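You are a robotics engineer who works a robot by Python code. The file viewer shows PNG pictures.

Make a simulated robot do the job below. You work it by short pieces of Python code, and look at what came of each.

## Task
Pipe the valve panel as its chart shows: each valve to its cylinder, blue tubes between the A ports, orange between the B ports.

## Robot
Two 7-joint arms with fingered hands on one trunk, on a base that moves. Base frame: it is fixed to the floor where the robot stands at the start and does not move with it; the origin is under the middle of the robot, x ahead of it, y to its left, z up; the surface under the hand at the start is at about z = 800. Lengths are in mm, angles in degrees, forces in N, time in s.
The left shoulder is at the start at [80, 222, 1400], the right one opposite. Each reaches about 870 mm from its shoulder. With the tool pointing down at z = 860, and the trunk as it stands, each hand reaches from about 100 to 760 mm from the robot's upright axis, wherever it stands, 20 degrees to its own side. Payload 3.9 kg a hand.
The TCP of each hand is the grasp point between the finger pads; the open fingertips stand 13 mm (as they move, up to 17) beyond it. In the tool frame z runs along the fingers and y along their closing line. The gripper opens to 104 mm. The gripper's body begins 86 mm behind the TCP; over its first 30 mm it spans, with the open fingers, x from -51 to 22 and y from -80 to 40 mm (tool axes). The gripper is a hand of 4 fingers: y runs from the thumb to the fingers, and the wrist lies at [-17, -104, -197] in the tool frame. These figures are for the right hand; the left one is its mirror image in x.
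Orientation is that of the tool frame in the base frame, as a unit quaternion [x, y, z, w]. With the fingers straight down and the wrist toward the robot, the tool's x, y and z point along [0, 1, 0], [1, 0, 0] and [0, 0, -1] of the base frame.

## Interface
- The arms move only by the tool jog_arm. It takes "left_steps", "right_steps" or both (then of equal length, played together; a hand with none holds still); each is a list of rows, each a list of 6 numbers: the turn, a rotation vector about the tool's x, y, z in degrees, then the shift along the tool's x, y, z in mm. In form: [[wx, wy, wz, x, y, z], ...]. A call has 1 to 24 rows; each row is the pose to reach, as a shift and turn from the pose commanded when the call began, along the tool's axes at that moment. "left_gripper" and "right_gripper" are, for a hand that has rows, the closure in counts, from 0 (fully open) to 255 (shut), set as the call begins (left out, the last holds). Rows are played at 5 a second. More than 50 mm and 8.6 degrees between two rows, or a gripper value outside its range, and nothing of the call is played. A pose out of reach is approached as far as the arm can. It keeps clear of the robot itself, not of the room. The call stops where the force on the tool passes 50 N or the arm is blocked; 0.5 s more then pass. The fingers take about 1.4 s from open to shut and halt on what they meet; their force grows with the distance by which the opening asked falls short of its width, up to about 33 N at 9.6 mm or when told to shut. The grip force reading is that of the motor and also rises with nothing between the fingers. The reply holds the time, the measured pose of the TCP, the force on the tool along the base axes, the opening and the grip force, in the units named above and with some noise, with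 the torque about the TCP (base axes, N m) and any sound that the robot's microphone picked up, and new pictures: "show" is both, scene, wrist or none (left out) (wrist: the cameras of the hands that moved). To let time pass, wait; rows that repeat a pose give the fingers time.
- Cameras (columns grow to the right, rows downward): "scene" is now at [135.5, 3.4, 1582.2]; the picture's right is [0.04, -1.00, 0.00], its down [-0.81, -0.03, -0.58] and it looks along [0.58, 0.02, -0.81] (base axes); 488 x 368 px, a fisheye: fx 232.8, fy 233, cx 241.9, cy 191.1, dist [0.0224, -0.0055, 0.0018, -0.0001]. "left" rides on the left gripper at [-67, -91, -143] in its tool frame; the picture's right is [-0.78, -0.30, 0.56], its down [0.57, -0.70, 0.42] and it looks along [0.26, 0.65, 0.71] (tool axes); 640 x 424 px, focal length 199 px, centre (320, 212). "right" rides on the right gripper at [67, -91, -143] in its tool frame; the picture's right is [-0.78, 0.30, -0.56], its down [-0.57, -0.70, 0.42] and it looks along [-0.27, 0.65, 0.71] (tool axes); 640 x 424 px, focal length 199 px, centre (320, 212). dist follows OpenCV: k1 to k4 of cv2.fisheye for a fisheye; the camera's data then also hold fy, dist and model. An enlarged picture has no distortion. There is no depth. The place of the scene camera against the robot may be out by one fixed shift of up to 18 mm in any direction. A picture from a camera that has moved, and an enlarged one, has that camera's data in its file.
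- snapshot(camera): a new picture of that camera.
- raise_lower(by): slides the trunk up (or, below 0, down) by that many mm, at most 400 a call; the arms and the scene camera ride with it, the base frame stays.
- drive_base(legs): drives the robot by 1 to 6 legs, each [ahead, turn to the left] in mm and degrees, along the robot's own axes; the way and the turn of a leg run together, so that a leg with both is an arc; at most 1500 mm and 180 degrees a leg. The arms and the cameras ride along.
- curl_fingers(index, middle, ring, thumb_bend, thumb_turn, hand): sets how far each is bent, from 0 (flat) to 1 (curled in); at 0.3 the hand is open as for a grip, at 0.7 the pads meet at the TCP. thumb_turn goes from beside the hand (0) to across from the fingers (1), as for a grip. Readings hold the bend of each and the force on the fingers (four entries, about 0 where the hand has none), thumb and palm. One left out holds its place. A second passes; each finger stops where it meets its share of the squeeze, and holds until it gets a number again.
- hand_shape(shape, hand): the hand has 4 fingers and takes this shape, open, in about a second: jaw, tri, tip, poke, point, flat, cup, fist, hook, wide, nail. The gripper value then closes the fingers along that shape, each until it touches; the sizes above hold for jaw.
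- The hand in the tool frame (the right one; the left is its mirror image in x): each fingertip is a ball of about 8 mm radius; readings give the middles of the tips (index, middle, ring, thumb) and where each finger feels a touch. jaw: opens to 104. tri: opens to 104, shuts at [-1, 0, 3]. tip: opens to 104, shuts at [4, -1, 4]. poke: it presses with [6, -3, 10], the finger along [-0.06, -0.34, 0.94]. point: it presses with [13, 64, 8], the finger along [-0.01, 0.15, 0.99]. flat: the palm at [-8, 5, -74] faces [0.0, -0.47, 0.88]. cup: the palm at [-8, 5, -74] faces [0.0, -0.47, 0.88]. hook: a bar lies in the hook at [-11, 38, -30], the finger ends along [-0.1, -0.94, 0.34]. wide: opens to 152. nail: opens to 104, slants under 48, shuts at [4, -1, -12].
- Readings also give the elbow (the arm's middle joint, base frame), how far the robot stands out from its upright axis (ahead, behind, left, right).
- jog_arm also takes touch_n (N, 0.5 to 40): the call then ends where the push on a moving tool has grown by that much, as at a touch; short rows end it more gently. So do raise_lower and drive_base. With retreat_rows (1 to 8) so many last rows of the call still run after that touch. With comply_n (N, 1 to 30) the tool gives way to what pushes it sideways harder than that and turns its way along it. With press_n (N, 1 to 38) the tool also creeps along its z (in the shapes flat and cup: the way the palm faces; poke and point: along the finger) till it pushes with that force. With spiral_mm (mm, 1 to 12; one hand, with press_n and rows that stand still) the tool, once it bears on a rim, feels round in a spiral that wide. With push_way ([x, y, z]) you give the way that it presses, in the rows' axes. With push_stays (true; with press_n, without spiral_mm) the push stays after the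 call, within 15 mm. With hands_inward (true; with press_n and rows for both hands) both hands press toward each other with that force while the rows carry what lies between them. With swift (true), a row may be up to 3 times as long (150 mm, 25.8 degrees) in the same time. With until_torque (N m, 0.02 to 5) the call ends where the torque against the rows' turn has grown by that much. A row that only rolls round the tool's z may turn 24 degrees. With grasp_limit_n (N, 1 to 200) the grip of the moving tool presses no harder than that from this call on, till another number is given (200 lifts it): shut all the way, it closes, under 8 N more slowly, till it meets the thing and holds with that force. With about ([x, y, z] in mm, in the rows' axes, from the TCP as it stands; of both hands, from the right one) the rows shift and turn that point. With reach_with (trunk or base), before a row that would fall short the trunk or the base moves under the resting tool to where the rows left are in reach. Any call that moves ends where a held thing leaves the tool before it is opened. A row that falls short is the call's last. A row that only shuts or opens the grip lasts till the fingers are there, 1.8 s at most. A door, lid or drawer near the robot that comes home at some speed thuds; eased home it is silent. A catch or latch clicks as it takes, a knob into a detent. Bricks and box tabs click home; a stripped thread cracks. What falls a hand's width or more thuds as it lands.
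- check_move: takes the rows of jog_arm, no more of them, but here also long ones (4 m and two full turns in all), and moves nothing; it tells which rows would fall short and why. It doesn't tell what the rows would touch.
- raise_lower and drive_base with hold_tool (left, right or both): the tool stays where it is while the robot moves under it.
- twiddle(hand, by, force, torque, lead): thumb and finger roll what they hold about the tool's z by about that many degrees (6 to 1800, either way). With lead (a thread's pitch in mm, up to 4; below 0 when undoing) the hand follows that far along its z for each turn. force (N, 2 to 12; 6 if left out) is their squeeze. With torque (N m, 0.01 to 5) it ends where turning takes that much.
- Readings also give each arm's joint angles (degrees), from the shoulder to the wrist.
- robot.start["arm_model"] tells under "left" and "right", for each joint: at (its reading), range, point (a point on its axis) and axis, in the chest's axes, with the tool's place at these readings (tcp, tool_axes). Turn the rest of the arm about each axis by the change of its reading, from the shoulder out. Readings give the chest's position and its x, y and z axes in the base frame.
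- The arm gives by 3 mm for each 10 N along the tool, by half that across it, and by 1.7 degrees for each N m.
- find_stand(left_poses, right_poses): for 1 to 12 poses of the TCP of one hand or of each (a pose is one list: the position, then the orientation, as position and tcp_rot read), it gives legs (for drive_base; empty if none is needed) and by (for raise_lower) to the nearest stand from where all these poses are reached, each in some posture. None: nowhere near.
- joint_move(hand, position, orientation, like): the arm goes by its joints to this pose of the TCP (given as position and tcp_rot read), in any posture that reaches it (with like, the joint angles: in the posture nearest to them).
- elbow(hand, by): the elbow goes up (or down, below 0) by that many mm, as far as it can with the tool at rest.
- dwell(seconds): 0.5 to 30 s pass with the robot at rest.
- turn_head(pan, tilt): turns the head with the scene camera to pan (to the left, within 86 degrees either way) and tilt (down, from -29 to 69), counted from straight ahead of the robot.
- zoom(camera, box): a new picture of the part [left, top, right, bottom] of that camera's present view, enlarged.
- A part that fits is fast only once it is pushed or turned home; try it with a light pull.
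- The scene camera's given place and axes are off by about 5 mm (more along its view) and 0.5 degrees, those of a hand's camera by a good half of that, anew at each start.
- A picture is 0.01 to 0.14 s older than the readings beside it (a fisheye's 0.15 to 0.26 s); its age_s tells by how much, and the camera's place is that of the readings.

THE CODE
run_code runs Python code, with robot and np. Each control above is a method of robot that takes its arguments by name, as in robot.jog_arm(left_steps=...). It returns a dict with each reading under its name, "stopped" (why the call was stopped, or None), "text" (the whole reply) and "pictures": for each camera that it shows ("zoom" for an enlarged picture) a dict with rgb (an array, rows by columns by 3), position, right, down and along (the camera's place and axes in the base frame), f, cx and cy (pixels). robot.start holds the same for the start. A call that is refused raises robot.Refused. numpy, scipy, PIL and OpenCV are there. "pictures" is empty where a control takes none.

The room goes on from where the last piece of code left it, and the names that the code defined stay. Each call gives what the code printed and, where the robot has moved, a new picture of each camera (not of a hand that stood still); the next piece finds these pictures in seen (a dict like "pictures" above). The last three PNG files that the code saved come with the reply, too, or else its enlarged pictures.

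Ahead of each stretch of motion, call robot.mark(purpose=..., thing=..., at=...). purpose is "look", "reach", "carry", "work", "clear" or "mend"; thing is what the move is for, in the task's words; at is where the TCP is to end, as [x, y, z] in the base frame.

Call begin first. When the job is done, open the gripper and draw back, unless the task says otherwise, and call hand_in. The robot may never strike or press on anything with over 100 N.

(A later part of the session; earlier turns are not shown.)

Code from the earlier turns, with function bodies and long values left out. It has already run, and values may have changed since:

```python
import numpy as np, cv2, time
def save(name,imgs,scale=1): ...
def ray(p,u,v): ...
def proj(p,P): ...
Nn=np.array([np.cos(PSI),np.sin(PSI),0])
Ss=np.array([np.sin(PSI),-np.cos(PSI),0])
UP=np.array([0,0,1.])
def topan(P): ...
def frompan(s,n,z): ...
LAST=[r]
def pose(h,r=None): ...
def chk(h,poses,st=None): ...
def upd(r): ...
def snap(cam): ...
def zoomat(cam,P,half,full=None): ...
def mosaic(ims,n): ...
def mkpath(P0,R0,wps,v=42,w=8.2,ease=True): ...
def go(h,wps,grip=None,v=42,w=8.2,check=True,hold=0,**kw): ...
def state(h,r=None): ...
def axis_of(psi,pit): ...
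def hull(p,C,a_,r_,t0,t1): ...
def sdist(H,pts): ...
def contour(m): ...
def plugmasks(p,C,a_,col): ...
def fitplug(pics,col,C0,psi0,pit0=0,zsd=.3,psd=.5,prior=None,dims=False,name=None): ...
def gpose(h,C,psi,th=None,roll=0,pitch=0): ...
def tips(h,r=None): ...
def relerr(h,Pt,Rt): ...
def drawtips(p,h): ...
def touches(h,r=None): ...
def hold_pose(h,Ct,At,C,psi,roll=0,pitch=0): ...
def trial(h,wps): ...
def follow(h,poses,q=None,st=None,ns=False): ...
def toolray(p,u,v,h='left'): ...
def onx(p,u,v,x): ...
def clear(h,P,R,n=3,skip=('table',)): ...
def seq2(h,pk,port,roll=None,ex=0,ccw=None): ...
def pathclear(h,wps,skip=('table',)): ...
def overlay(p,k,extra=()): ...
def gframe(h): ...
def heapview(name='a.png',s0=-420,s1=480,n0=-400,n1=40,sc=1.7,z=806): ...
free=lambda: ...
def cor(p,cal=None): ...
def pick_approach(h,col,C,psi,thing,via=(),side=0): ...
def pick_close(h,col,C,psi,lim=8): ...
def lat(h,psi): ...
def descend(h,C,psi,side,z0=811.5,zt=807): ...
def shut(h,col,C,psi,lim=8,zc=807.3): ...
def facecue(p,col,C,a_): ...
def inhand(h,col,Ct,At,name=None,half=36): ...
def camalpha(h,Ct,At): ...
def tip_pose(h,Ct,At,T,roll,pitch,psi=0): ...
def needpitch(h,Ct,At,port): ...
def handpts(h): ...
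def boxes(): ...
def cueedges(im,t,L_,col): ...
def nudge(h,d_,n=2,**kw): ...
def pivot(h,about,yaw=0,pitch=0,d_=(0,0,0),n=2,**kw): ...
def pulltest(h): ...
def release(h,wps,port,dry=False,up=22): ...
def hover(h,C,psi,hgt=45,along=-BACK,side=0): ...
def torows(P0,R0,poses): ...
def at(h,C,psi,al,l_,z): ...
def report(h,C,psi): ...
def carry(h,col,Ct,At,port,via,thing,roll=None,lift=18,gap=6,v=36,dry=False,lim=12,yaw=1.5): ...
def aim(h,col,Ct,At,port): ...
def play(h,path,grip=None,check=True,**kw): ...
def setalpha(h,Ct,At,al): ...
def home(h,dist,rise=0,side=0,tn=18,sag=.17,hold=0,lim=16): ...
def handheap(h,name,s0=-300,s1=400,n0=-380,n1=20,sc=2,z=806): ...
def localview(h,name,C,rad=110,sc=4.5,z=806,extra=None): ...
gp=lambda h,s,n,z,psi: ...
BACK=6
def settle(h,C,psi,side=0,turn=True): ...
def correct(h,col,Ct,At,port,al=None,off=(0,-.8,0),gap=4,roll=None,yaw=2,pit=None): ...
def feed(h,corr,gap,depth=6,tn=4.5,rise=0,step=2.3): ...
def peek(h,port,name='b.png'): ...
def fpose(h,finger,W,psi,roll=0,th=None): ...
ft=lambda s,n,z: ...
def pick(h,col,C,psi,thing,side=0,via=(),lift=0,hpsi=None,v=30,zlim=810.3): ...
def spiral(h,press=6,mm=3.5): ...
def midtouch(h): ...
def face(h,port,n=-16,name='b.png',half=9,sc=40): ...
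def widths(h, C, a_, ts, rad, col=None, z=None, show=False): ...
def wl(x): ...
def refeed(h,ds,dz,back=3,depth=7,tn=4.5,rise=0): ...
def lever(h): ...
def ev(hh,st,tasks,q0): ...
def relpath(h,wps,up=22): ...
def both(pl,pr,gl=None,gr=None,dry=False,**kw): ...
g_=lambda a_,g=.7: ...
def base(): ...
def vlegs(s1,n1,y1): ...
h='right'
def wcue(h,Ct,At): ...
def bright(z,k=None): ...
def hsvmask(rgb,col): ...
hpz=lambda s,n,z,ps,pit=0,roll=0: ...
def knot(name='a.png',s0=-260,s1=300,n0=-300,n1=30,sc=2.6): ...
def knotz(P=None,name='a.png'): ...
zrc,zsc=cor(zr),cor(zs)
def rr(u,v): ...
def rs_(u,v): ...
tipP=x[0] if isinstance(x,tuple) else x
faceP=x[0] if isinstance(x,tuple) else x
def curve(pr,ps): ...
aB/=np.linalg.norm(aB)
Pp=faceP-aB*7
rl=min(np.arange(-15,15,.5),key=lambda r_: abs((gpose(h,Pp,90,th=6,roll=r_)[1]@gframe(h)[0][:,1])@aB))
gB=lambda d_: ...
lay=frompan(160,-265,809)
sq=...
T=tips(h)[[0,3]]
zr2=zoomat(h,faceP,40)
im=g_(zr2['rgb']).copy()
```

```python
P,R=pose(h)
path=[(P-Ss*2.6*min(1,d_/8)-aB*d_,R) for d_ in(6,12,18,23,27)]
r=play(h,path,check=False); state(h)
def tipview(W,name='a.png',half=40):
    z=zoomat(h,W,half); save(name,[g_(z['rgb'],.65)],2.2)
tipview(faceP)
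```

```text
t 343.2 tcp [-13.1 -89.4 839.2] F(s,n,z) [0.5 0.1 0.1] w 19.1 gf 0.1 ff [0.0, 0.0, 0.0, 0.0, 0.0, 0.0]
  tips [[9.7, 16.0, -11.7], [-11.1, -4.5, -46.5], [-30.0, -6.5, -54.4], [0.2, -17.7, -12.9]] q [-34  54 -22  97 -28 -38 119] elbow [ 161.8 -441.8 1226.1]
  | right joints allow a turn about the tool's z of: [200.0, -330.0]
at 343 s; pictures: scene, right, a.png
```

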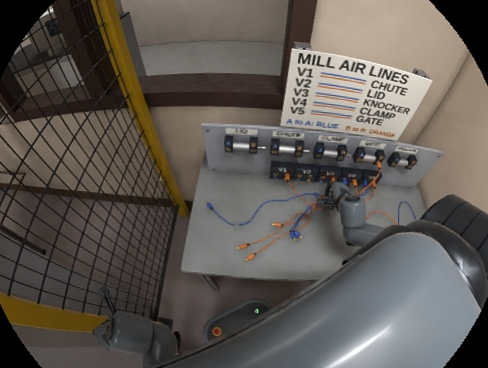

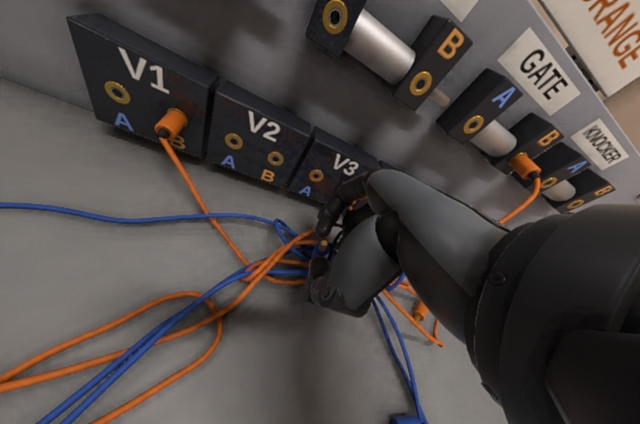

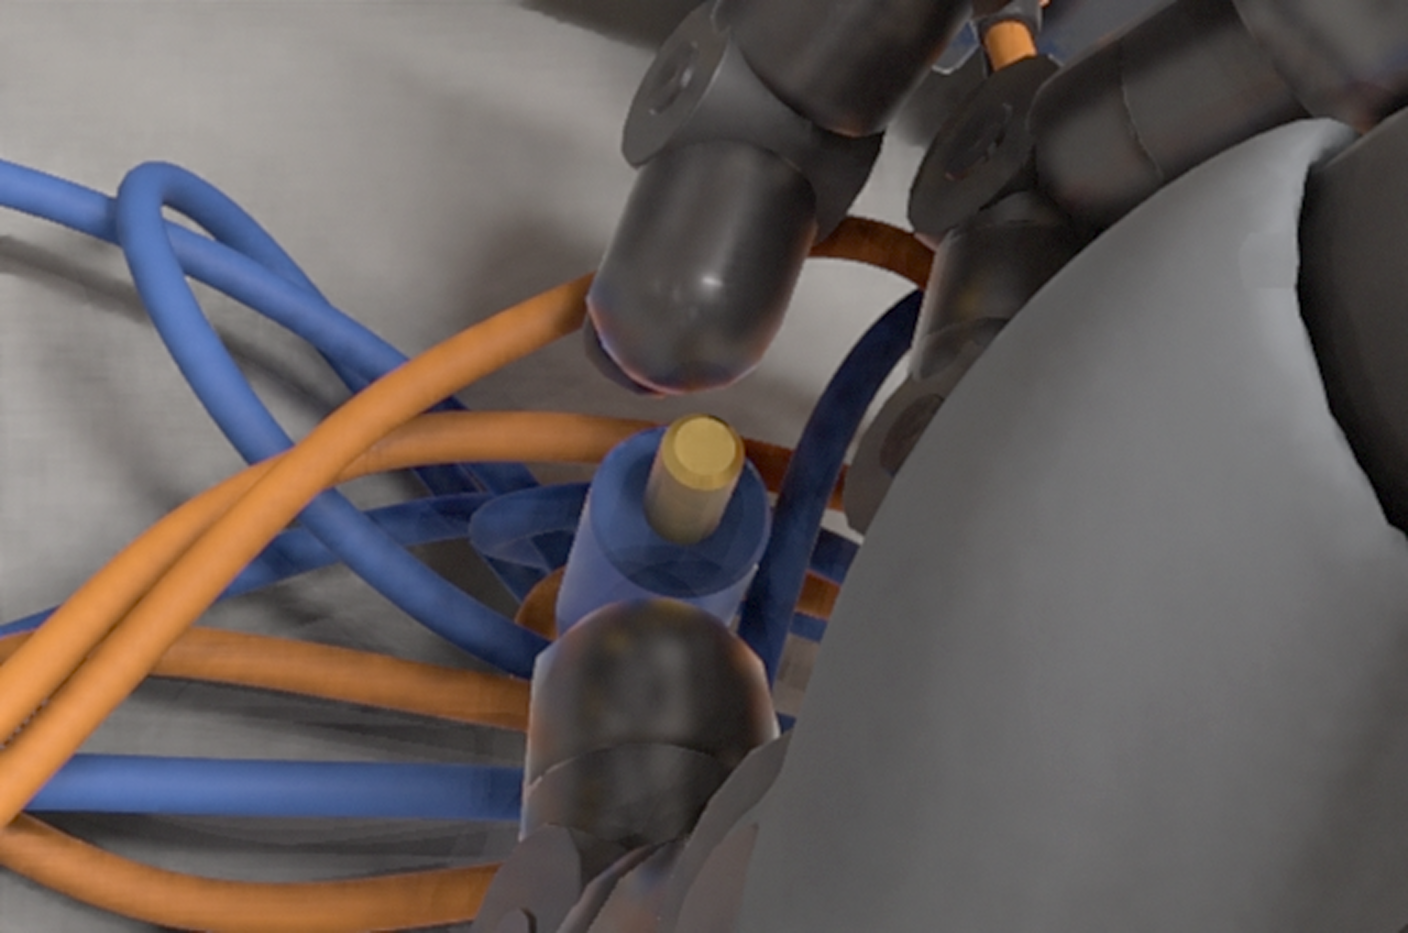

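```python
z=cor(zoomat(h,faceP,40))
def at_depth(z,u,v,dia_px,dia,sc=2.2):
    o,d=ray(z,u/sc,v/sc); dep=dia*z['f']/(dia_px/sc); return o+d*dep/(d@z['along'])
F2=at_depth(z,680,510,181,14); T2=at_depth(z,703,452,80,6)
I_=at_depth(z,690,290,212,16.6); Th=at_depth(z,655,715,243,16.6)
print('face',topan(F2),'tip',topan(T2),'index',topan(I_),'thumb',topan(Th),[topan(t) for t in tips(h)[[0,3]]])
```

```text
face [ -9.7 -86.4 844.2] tip [-11.8 -86.  851.7] index [-13.3 -72.4 853. ] thumb [ -16.  -107.9  851. ] [array([-16.6, -73.5, 854.1]), array([ -16.9, -108.2,  849.7])]
at 344 s; pictures: 1348_zoom.png
```

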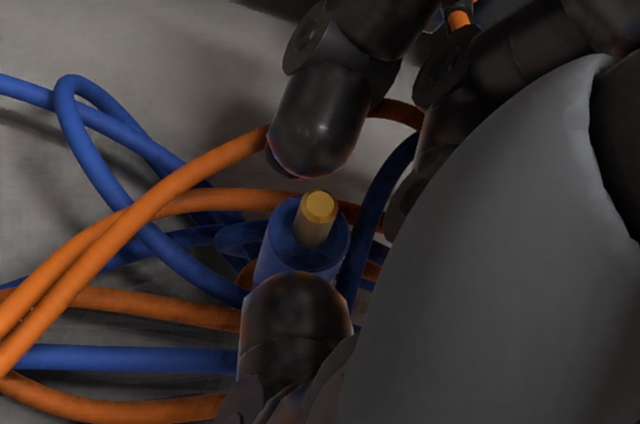

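```python
P,R=pose(h)
path=[(P+(Ss*6+Nn*3)*min(1,u*1.6)-UP*15*u,R) for u in(.3,.65,1)]
r=play(h,path,check=False); state(h); tipview(F2)
z=cor(zoomat(h,F2,40))
```

```text
t 344.6 tcp [ -7.  -86.5 823.6] F(s,n,z) [ 0.1 -1.   0.5] w 19.2 gf 0.1 ff [0.1, 0.0, 0.0, 0.1, 0.1, 0.0]
  tips [[9.7, 16.0, -11.7], [-11.6, -3.7, -46.0], [-30.0, -6.5, -54.4], [0.7, -17.8, -14.2]] q [-32  52 -22  93 -30 -36 119] elbow [ 153.8 -444.2 1219.7]
  | right joints allow a turn about the tool's z of: [190.0, -330.0]
at 345 s; pictures: scene, right, a.png
```

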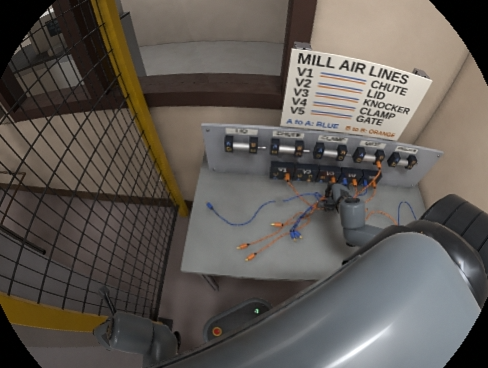

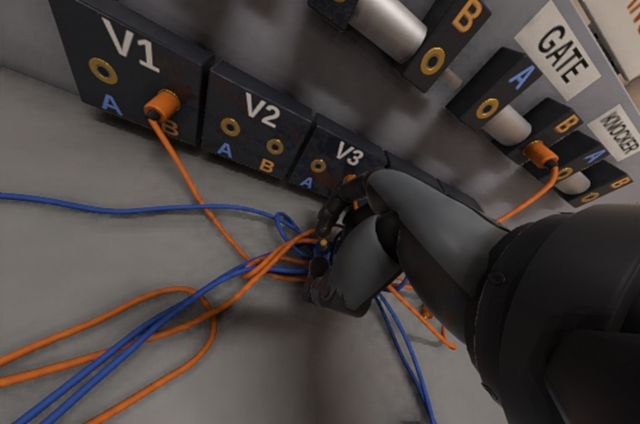

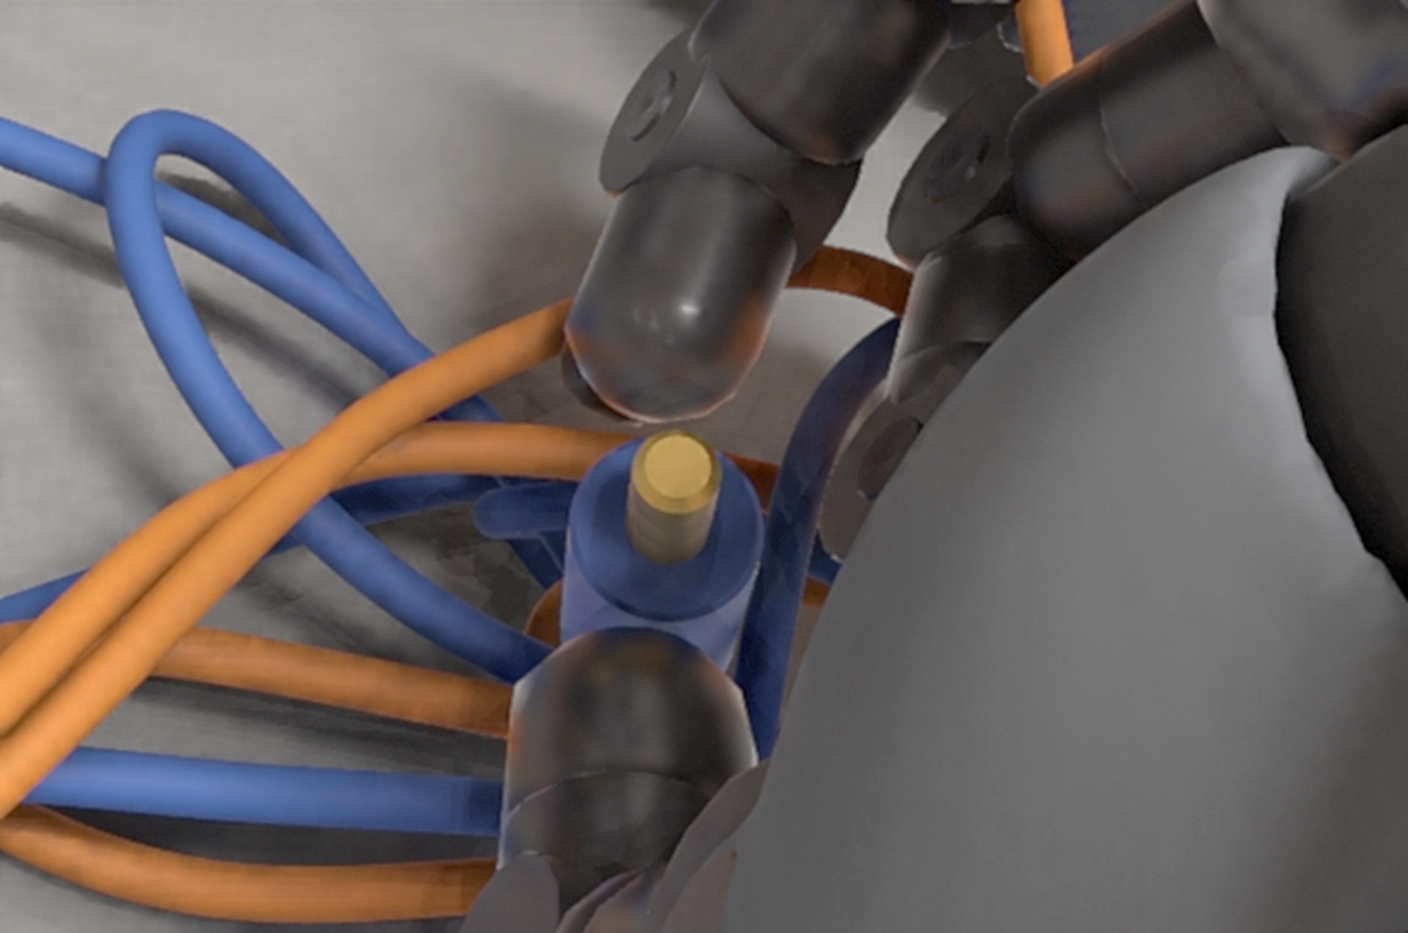

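```python
F3=at_depth(z,664,522,196,14); o,d=ray(z,600/2.2,450/2.2); W=o+d*((frompan(0,topan(F3)[1]+9,0)-o)@Nn)/(d@Nn); print(topan(F3),'O4 strand',topan(W),[topan(t) for t in tips(h)[[0,3]]])
r=nudge(h,(1.5,0,-5),2)
r=upd(robot.jog_arm(right_steps=[[0]*6]*2,right_gripper=255,grasp_limit_n=7)); state(h); print(touches(h)); tipview(F3)
```

```text
[-11.7 -90.2 841.8] O4 strand [-13.6 -81.2 835.8] [array([-10.5, -70.6, 838.5]), array([ -11.2, -105.6,  835.4])]
t 345.5 tcp [ -4.5 -87.1 818.4] F(s,n,z) [-0.8 -0.9  2.1] w 19.2 gf 0.0 ff [0.0, 0.1, 0.0, 0.0, 0.1, 0.0]
  tips [[9.7, 16.0, -11.7], [-10.7, -2.9, -45.3], [-30.0, -6.5, -54.4], [0.7, -17.8, -14.2]] q [-32  51 -22  92 -31 -35 120] elbow [ 152.9 -445.4 1213.2]
  | right joints allow a turn about the tool's z of: [190.0, -320.0]
moved [ 2.5 -0.5 -5.2] None
t 347.4 tcp [ -4.4 -87.3 818.2] F(s,n,z) [-0.   1.   1.8] w 5.6 gf 3.4 ff [1.4, 0.1, 0.1, 0.0, 5.1, 0.1]
  tips [[8.6, 7.3, -10.2], [-10.5, -3.2, -52.7], [-29.2, -7.7, -60.5], [0.0, -17.0, -13.3]] q [-32  51 -22  92 -31 -35 120] elbow [ 152.9 -445.4 1213.2]
  | right joints allow a turn about the tool's z of: [190.0, -320.0]
[[-8.0, -85.4, 829.8], None, None, [-7.8, -98.5, 829.8]]
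at 347 s; pictures: scene, right, a.png
```

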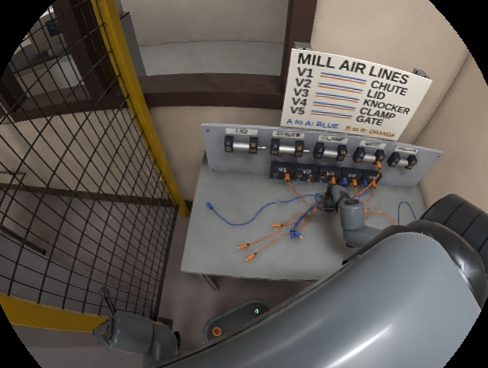

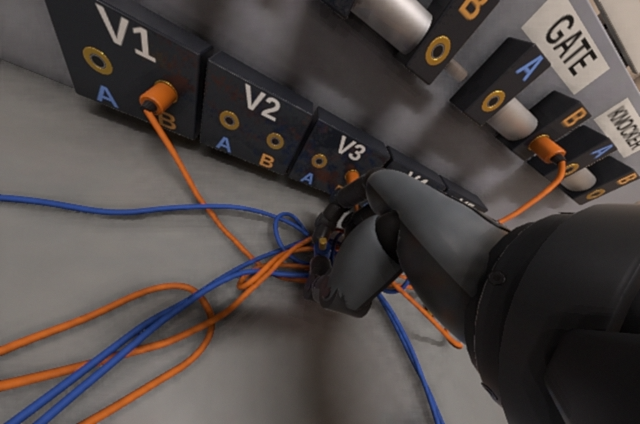

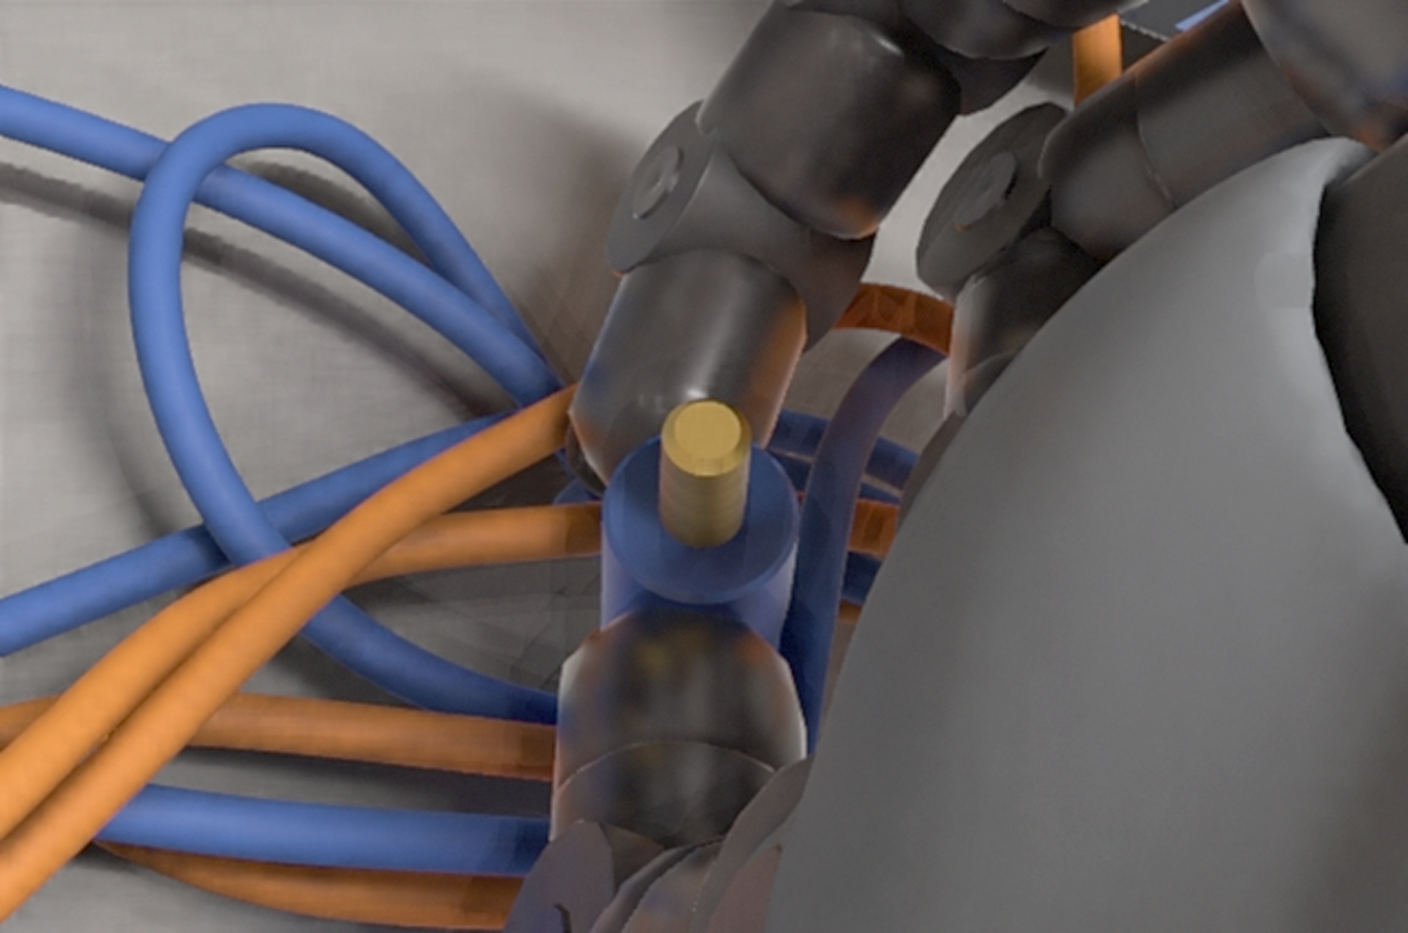

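```python
P,R=pose(h); robot.mark(purpose='carry',thing='blue plug out of the knot',at=frompan(-35,-300,797).tolist())
r=go(h,[(P+UP*35-Ss*3,R),(P+UP*85-Nn*22-Ss*2,R)],grip=255,grasp_limit_n=10,v=20); state(h); print(touches(h))
tipview(midtouch(h),half=60); knotz(name='b.png')
```

```text
t 349.1 tcp [  -7.7 -109.3  903. ] F(s,n,z) [ 0.3 -0.2 -0.2] w 4.2 gf 9.6 ff [9.3, 0.0, 0.0, 0.0, 9.3, 0.0]
  tips [[8.1, 6.5, -11.0], [-10.9, -2.2, -56.8], [-29.6, -5.4, -63.6], [-1.6, -15.8, -13.4]] q [-45  61 -14 113 -23 -43 118] elbow [ 190.7 -451.  1281.1]
  | right joints allow a turn about the tool's z of: [120.0, -330.0]
[[-10.9, -107.9, 912.5], None, None, [-10.2, -120.7, 914.0]]
at 349 s; pictures: scene, right, a.png, b.png
```

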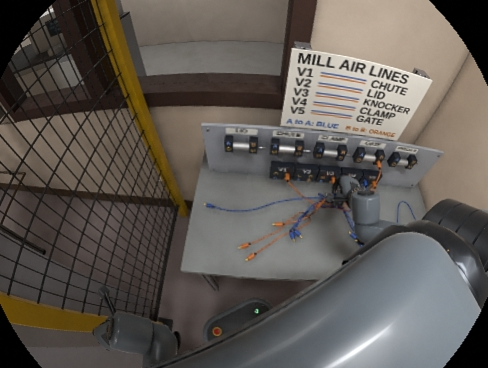

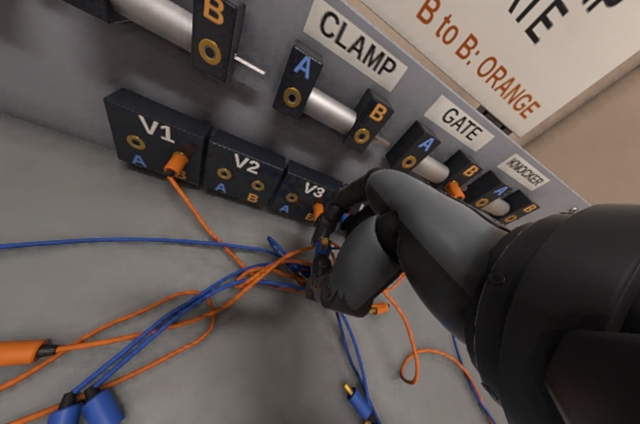

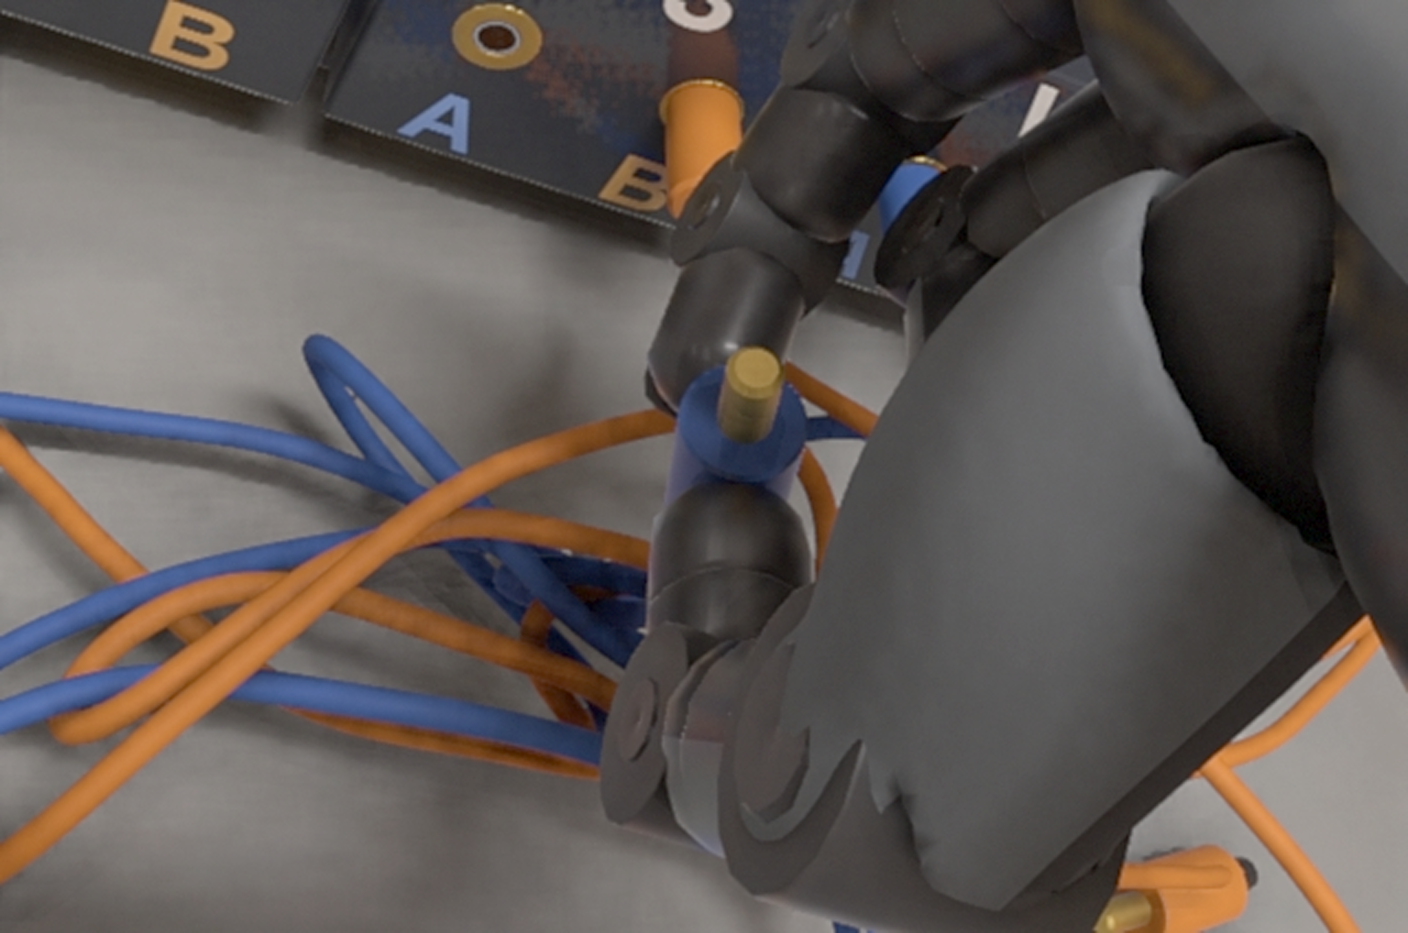

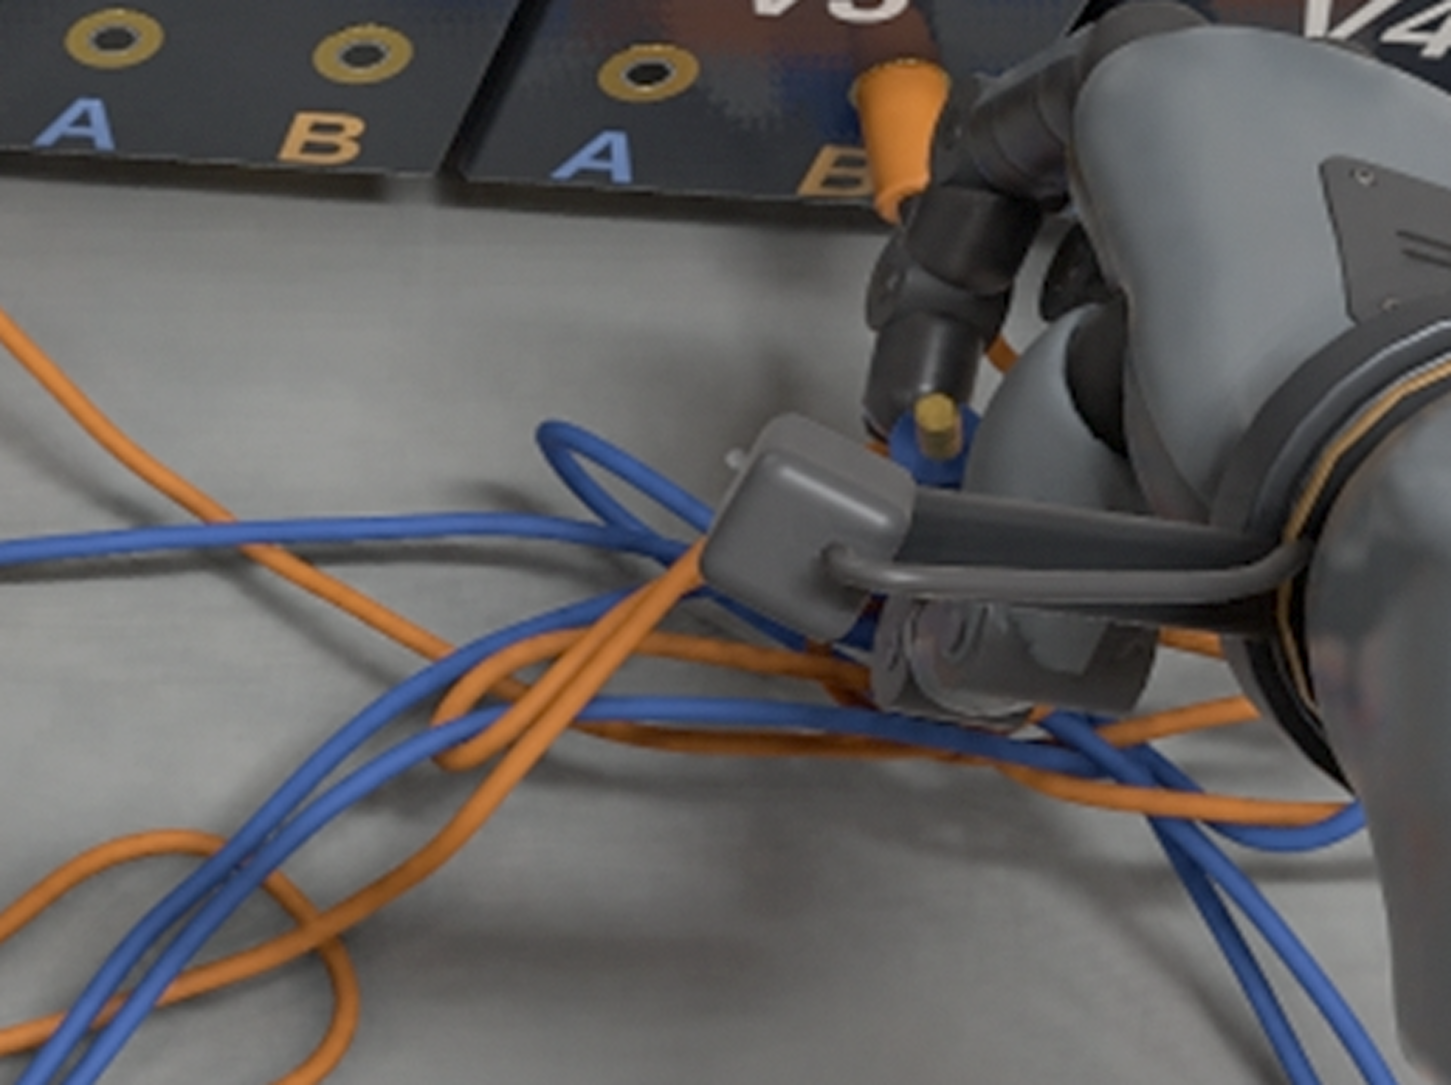

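```python
for lp in (130,115):
    sq=[gpose(h,frompan(-20,-200,915),110,th=14),gpose(h,frompan(-45,-290,870),lp,th=20),gp(h,-50,-305,809,lp),gp(h,-50,-295,860,lp-10),gp(h,10,-240,920,55),gpose(h,frompan(130,-160,970),15,roll=20),gpose(h,frompan(228,-70,976),0,roll=28),gpose(h,frompan(230,-15,976),0,roll=28)]
    print(chk(h,sq))
    for q,e in follow(h,mkpath(*pose(h),sq))[::4]: print(q.round(0),round(e,1))
```

```text
ok
[-49.  63. -13. 114. -24. -37. 118.] 0.0
[-64.  56.  -8. 112. -41.  -2. 112.] 0.0
[-60.  45. -11. 105. -44.   6. 108.] 0.0
[-66.  36.  -9. 117. -38. -17. 119.] 16.3
[-66.  26.  -7. 124. -31. -41. 125.] 0.0
[-61.  31.  10. 130.   7. -62. 128.] 0.0
[-48.  41.  29. 110.  41. -72. 127.] 0.0
ok
[-49.  63. -13. 114. -24. -37. 118.] 0.0
[-64.  52.  -9. 114. -41.  -9. 114.] 0.0
[-63.  36. -10. 108. -45.  -4. 114.] 0.0
[-66.  30.  -9. 120. -37. -29. 123.] 16.2
[-64.  29.  -1. 129. -13. -52. 127.] 0.0
[-56.  36.  21. 124.  27. -70. 130.] 0.0
[-35.  49.  28.  93.  48. -74. 126.] 0.0
at 349 s; pictures: scene
```

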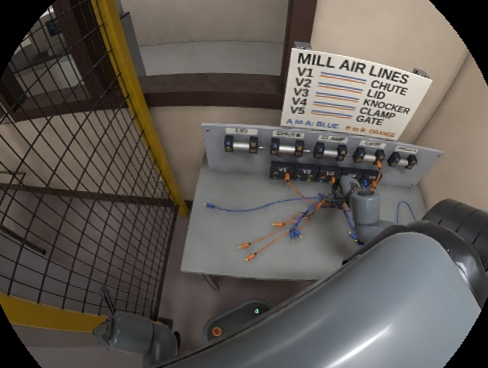

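```python
r=go(h,[gpose(h,frompan(-40,-200,910),108,th=14),gpose(h,frompan(-88,-305,850),125,th=22)],v=28); state(h); print(touches(h))
tipview(midtouch(h),half=45); knot('b.png',-450,260,-380,20,2.1)
```

```text
STOPPED: stopped in row 10 (right hand): the held thing left the tool; the commanded pose is now the measured one
t 351.7 tcp [ -79.5 -290.8  845.9] F(s,n,z) [-0.7 -0.4  0.1] w 0.1 gf 10.1 ff [0.1, 0.0, 0.0, 0.0, 0.1, 0.0]
  tips [[6.6, -0.2, -13.4], [-10.9, -2.2, -56.8], [-29.6, -5.4, -63.6], [0.2, -9.7, -12.9]] q [-57  49 -16 108 -44  -3 109] elbow [ 182.9 -535.3 1282.1]
  | right joints allow a turn about the tool's z of: [150.0, -300.0]
  | heard: thud
  | stopped in row 10 (right hand): the held thing left the tool; the commanded pose is now the measured one
None
Traceback (most recent call last):
  File "code170", line 3, in <module>
    tipview(midtouch(h),half=45); knot('b.png',-450,260,-380,20,2.1)
            ~~~~~~~~^^^
  File "code90", line 3, in midtouch
    T=touches(h); return frompan(*(np.array(T[0])+np.array(T[3]))/2)
                                            ~^^^
TypeError: 'NoneType' object is not subscriptable
at 352 s; pictures: scene, right
```

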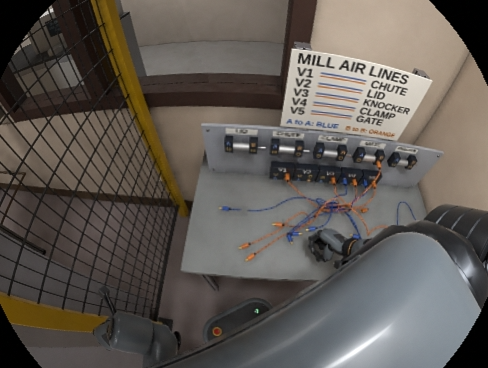

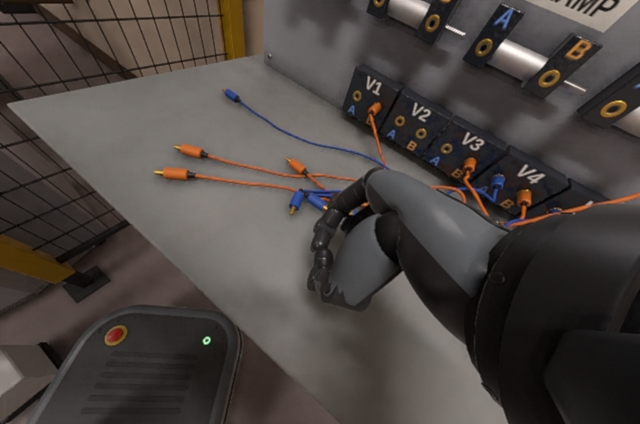

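```python
knot('b.png',-450,260,-380,20,2.1)
z=zoomat('scene',frompan(-40,-190,807),36); save('a.png',[g_(z['rgb'],.8)],2.6)
```

```text
at 353 s; pictures: b.png, a.png
```

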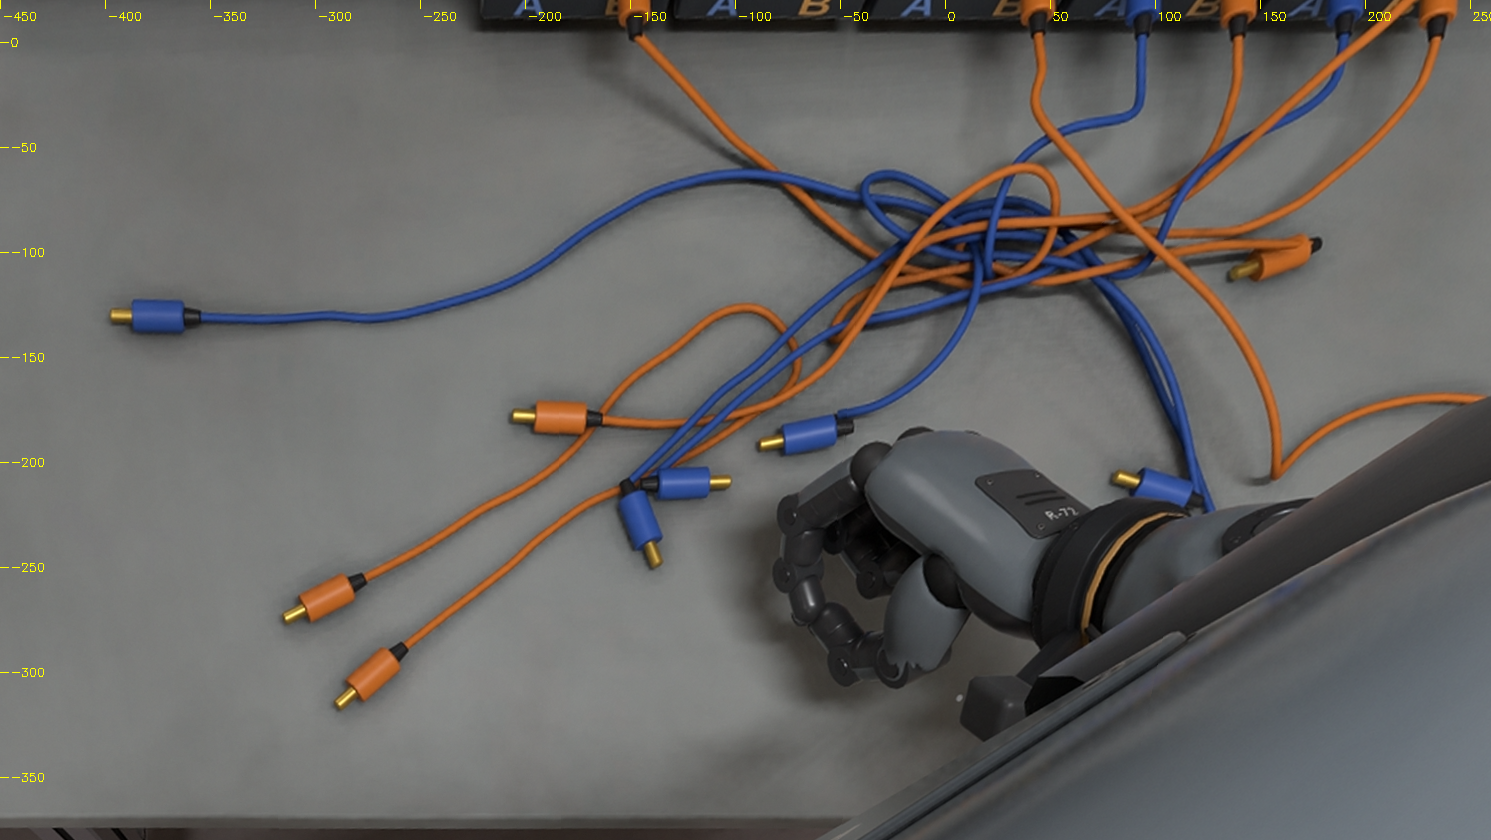

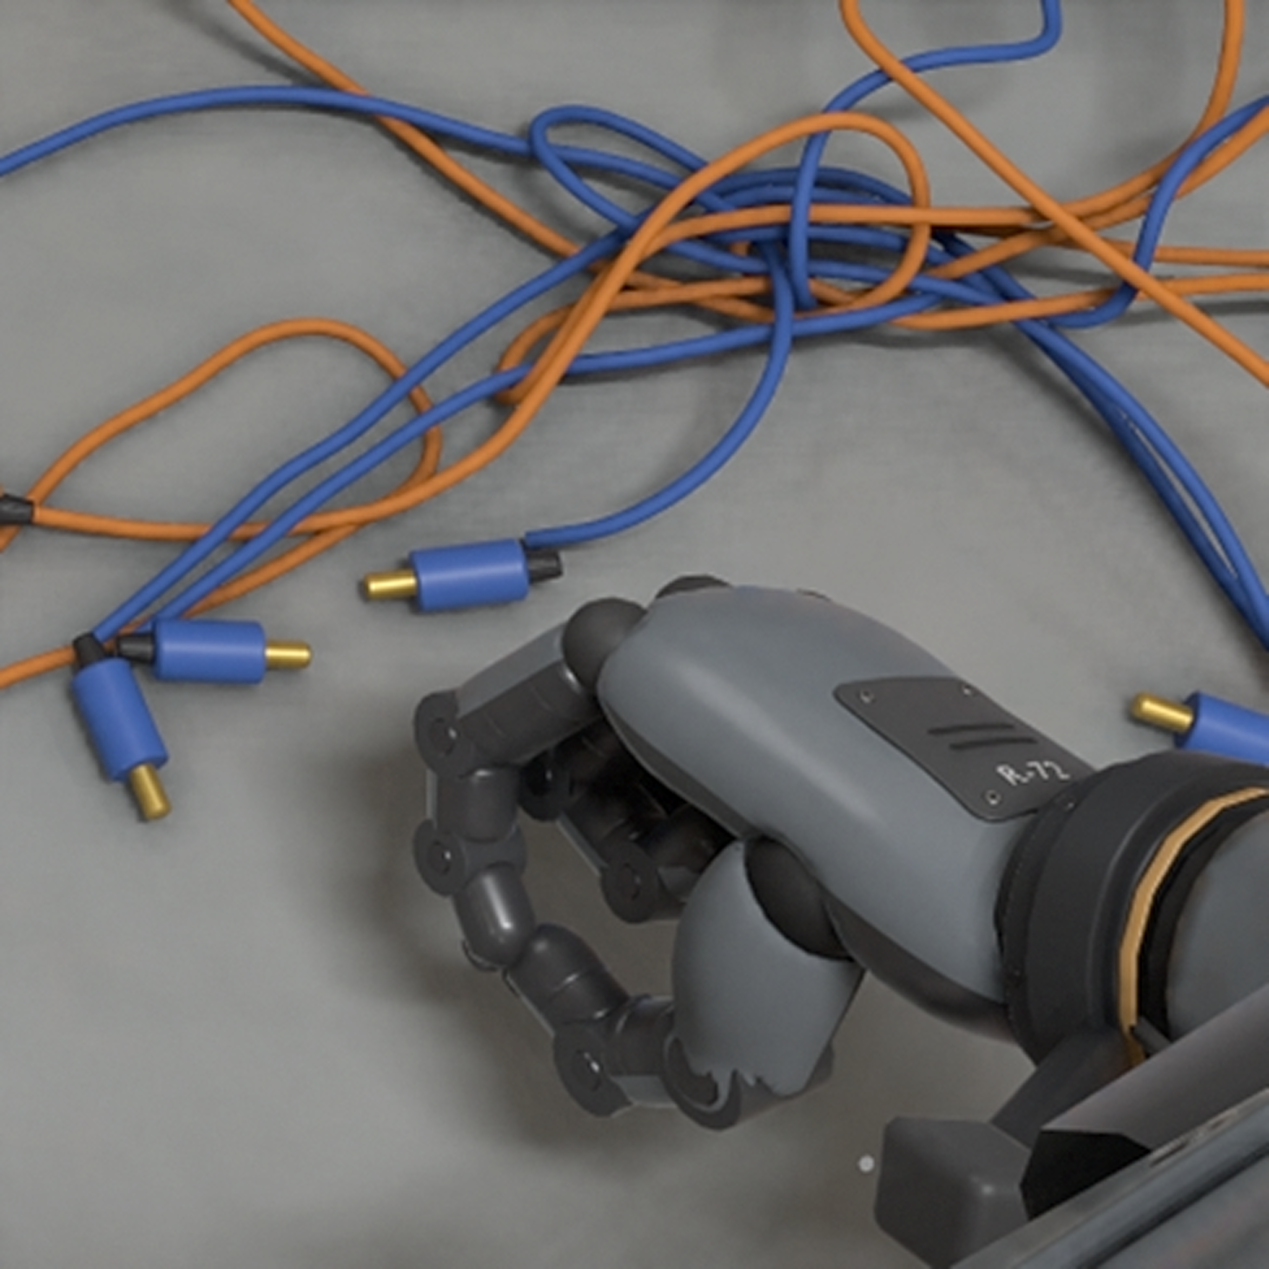

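```python
C,psi,_,cst=fitplug([zoomat('scene',frompan(-65,-187,807),30)],'B',frompan(-65,-187,807),100); print(topan(C),psi,cst)
TH=20
robot.mark(purpose='mend',thing='blue plug for KNOCKER A',at=C.tolist())
r=go(h,[at(h,C,psi,-BACK,-22,858),at(h,C,psi,-BACK,-6,836),at(h,C,psi,-BACK,-4,823)],grip=205,v=30); state(h)
C,psi,_,cst=fitplug([zoomat(h,C,40)],'B',C,psi); print(topan(C),psi,cst); report(h,C,psi); tipview(C,half=50)
```

```text
[ -65.8 -187.5  807. ] 101.88844581643157 16.276267985124772
t 354.8 tcp [ -59.8 -187.7  809.8] F(s,n,z) [-0.1  0.6  0.5] w 20.8 gf 0.0 ff [0.1, 0.0, 0.0, 0.0, 0.0, 0.0]
  tips [[9.0, 16.9, -11.2], [-10.9, -3.4, -45.4], [-30.1, -6.4, -54.4], [-0.2, -18.5, -12.7]] q [-42  48 -20  98 -32 -16 116] elbow [ 167.7 -488.7 1228.7]
  | right joints allow a turn about the tool's z of: [150.0, -320.0]
[ -69.4 -186.5  806.8] 138.13641621109983 13.692016355777353
tips z [822.2 822.9] lat [  6.7 -22.2] along [-16.7   5.7] None [0.1, 0.0, 0.0, 0.0, 0.0, 0.0]
at 355 s; pictures: scene, right, a.png
```

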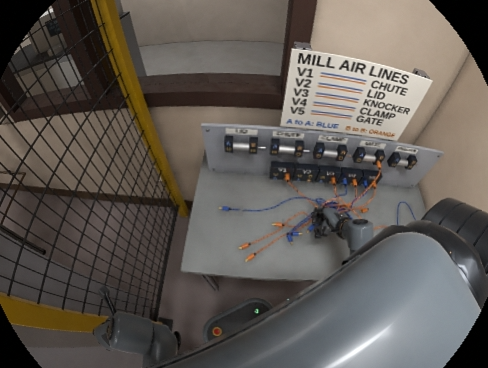

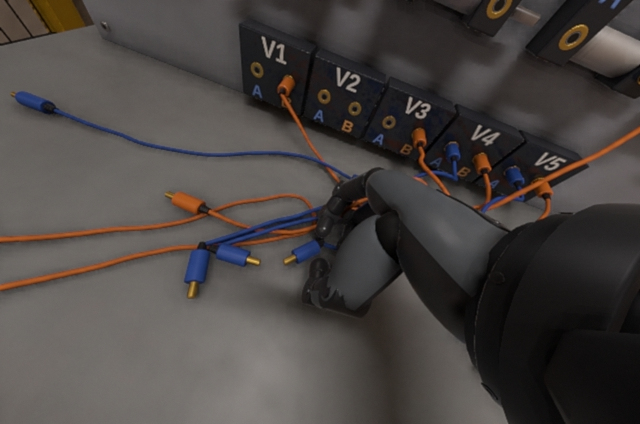

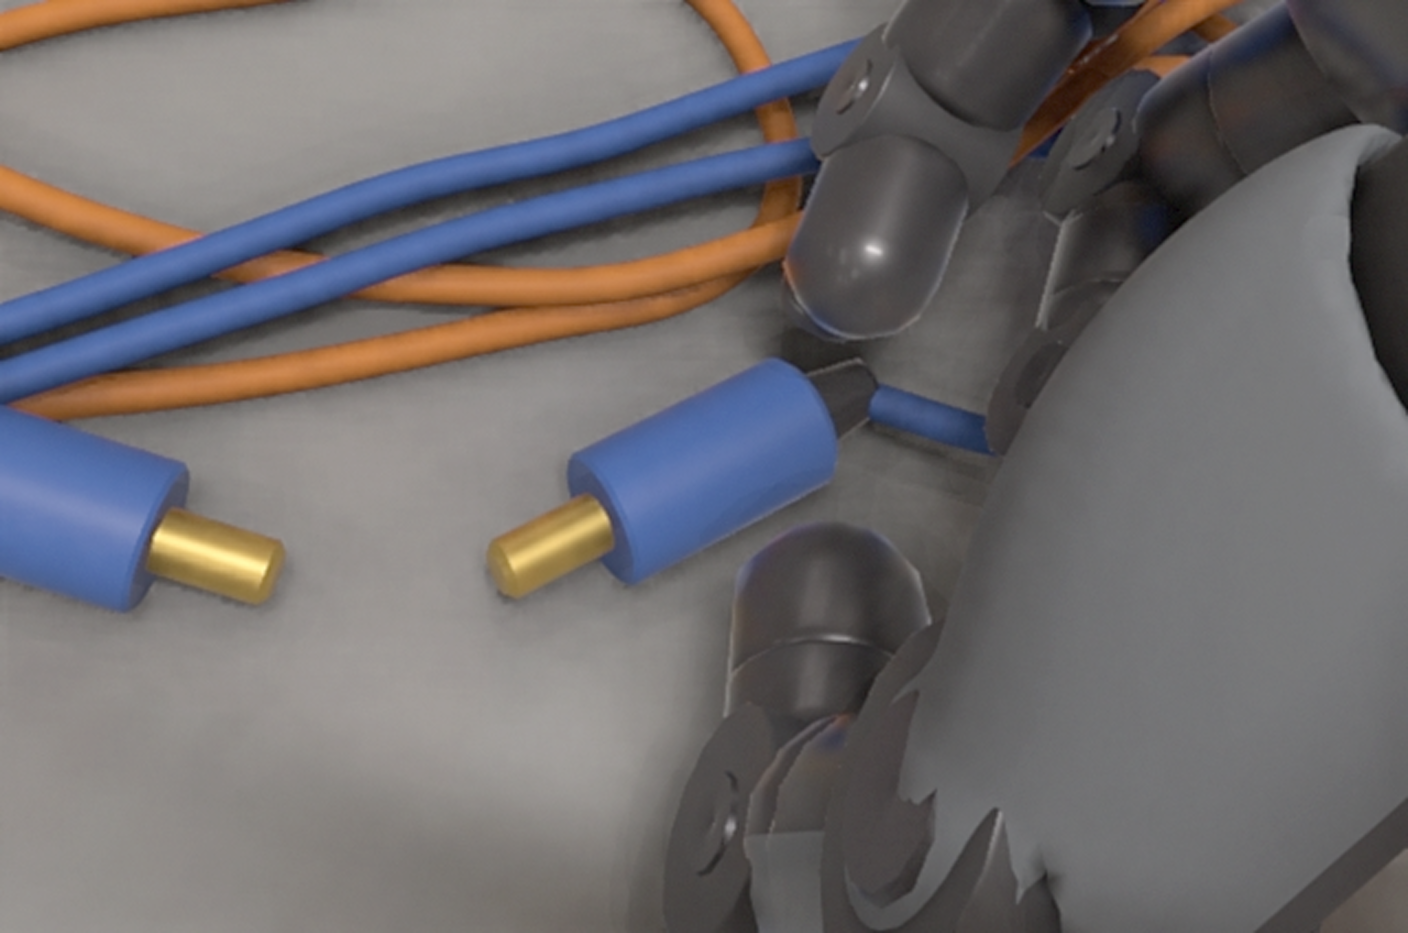

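```python
TH=15; hp=127
zz=settle(h,C,hp,side=-2.5); print(zz,np.array(LAST[0][h+'_ft_force'])); tipview(C,half=50)
C,psi,_,cst=fitplug([zoomat(h,C,40)],'B',C,psi); print(topan(C),psi,cst); report(h,C,psi)
```

```text
STOPPED: stopped in row 5 (right hand): the force on the tool changed by as much as was asked; the commanded pose now lies on the row's line, as far along as the tool got
tips z [820.7 820.2] lat [ 11.3 -24. ] along [-8.7 -2. ] [[-66.3, -175.5, 813.0], None, None, None] [3.6, 0.1, 0.0, 0.0, 0.0, 0.1]
820.6075333657584 [-0.9 -1.7  2.5]
[ -73.2 -181.5  806.7] 155.510836720938 17.104709685457337
tips z [820.7 820.2] lat [  0.3 -27.6] along [-10.1  12.7] [[-66.3, -175.5, 813.0], None, None, None] [3.6, 0.1, 0.0, 0.0, 0.0, 0.1]
at 357 s; pictures: scene, right, a.png
```

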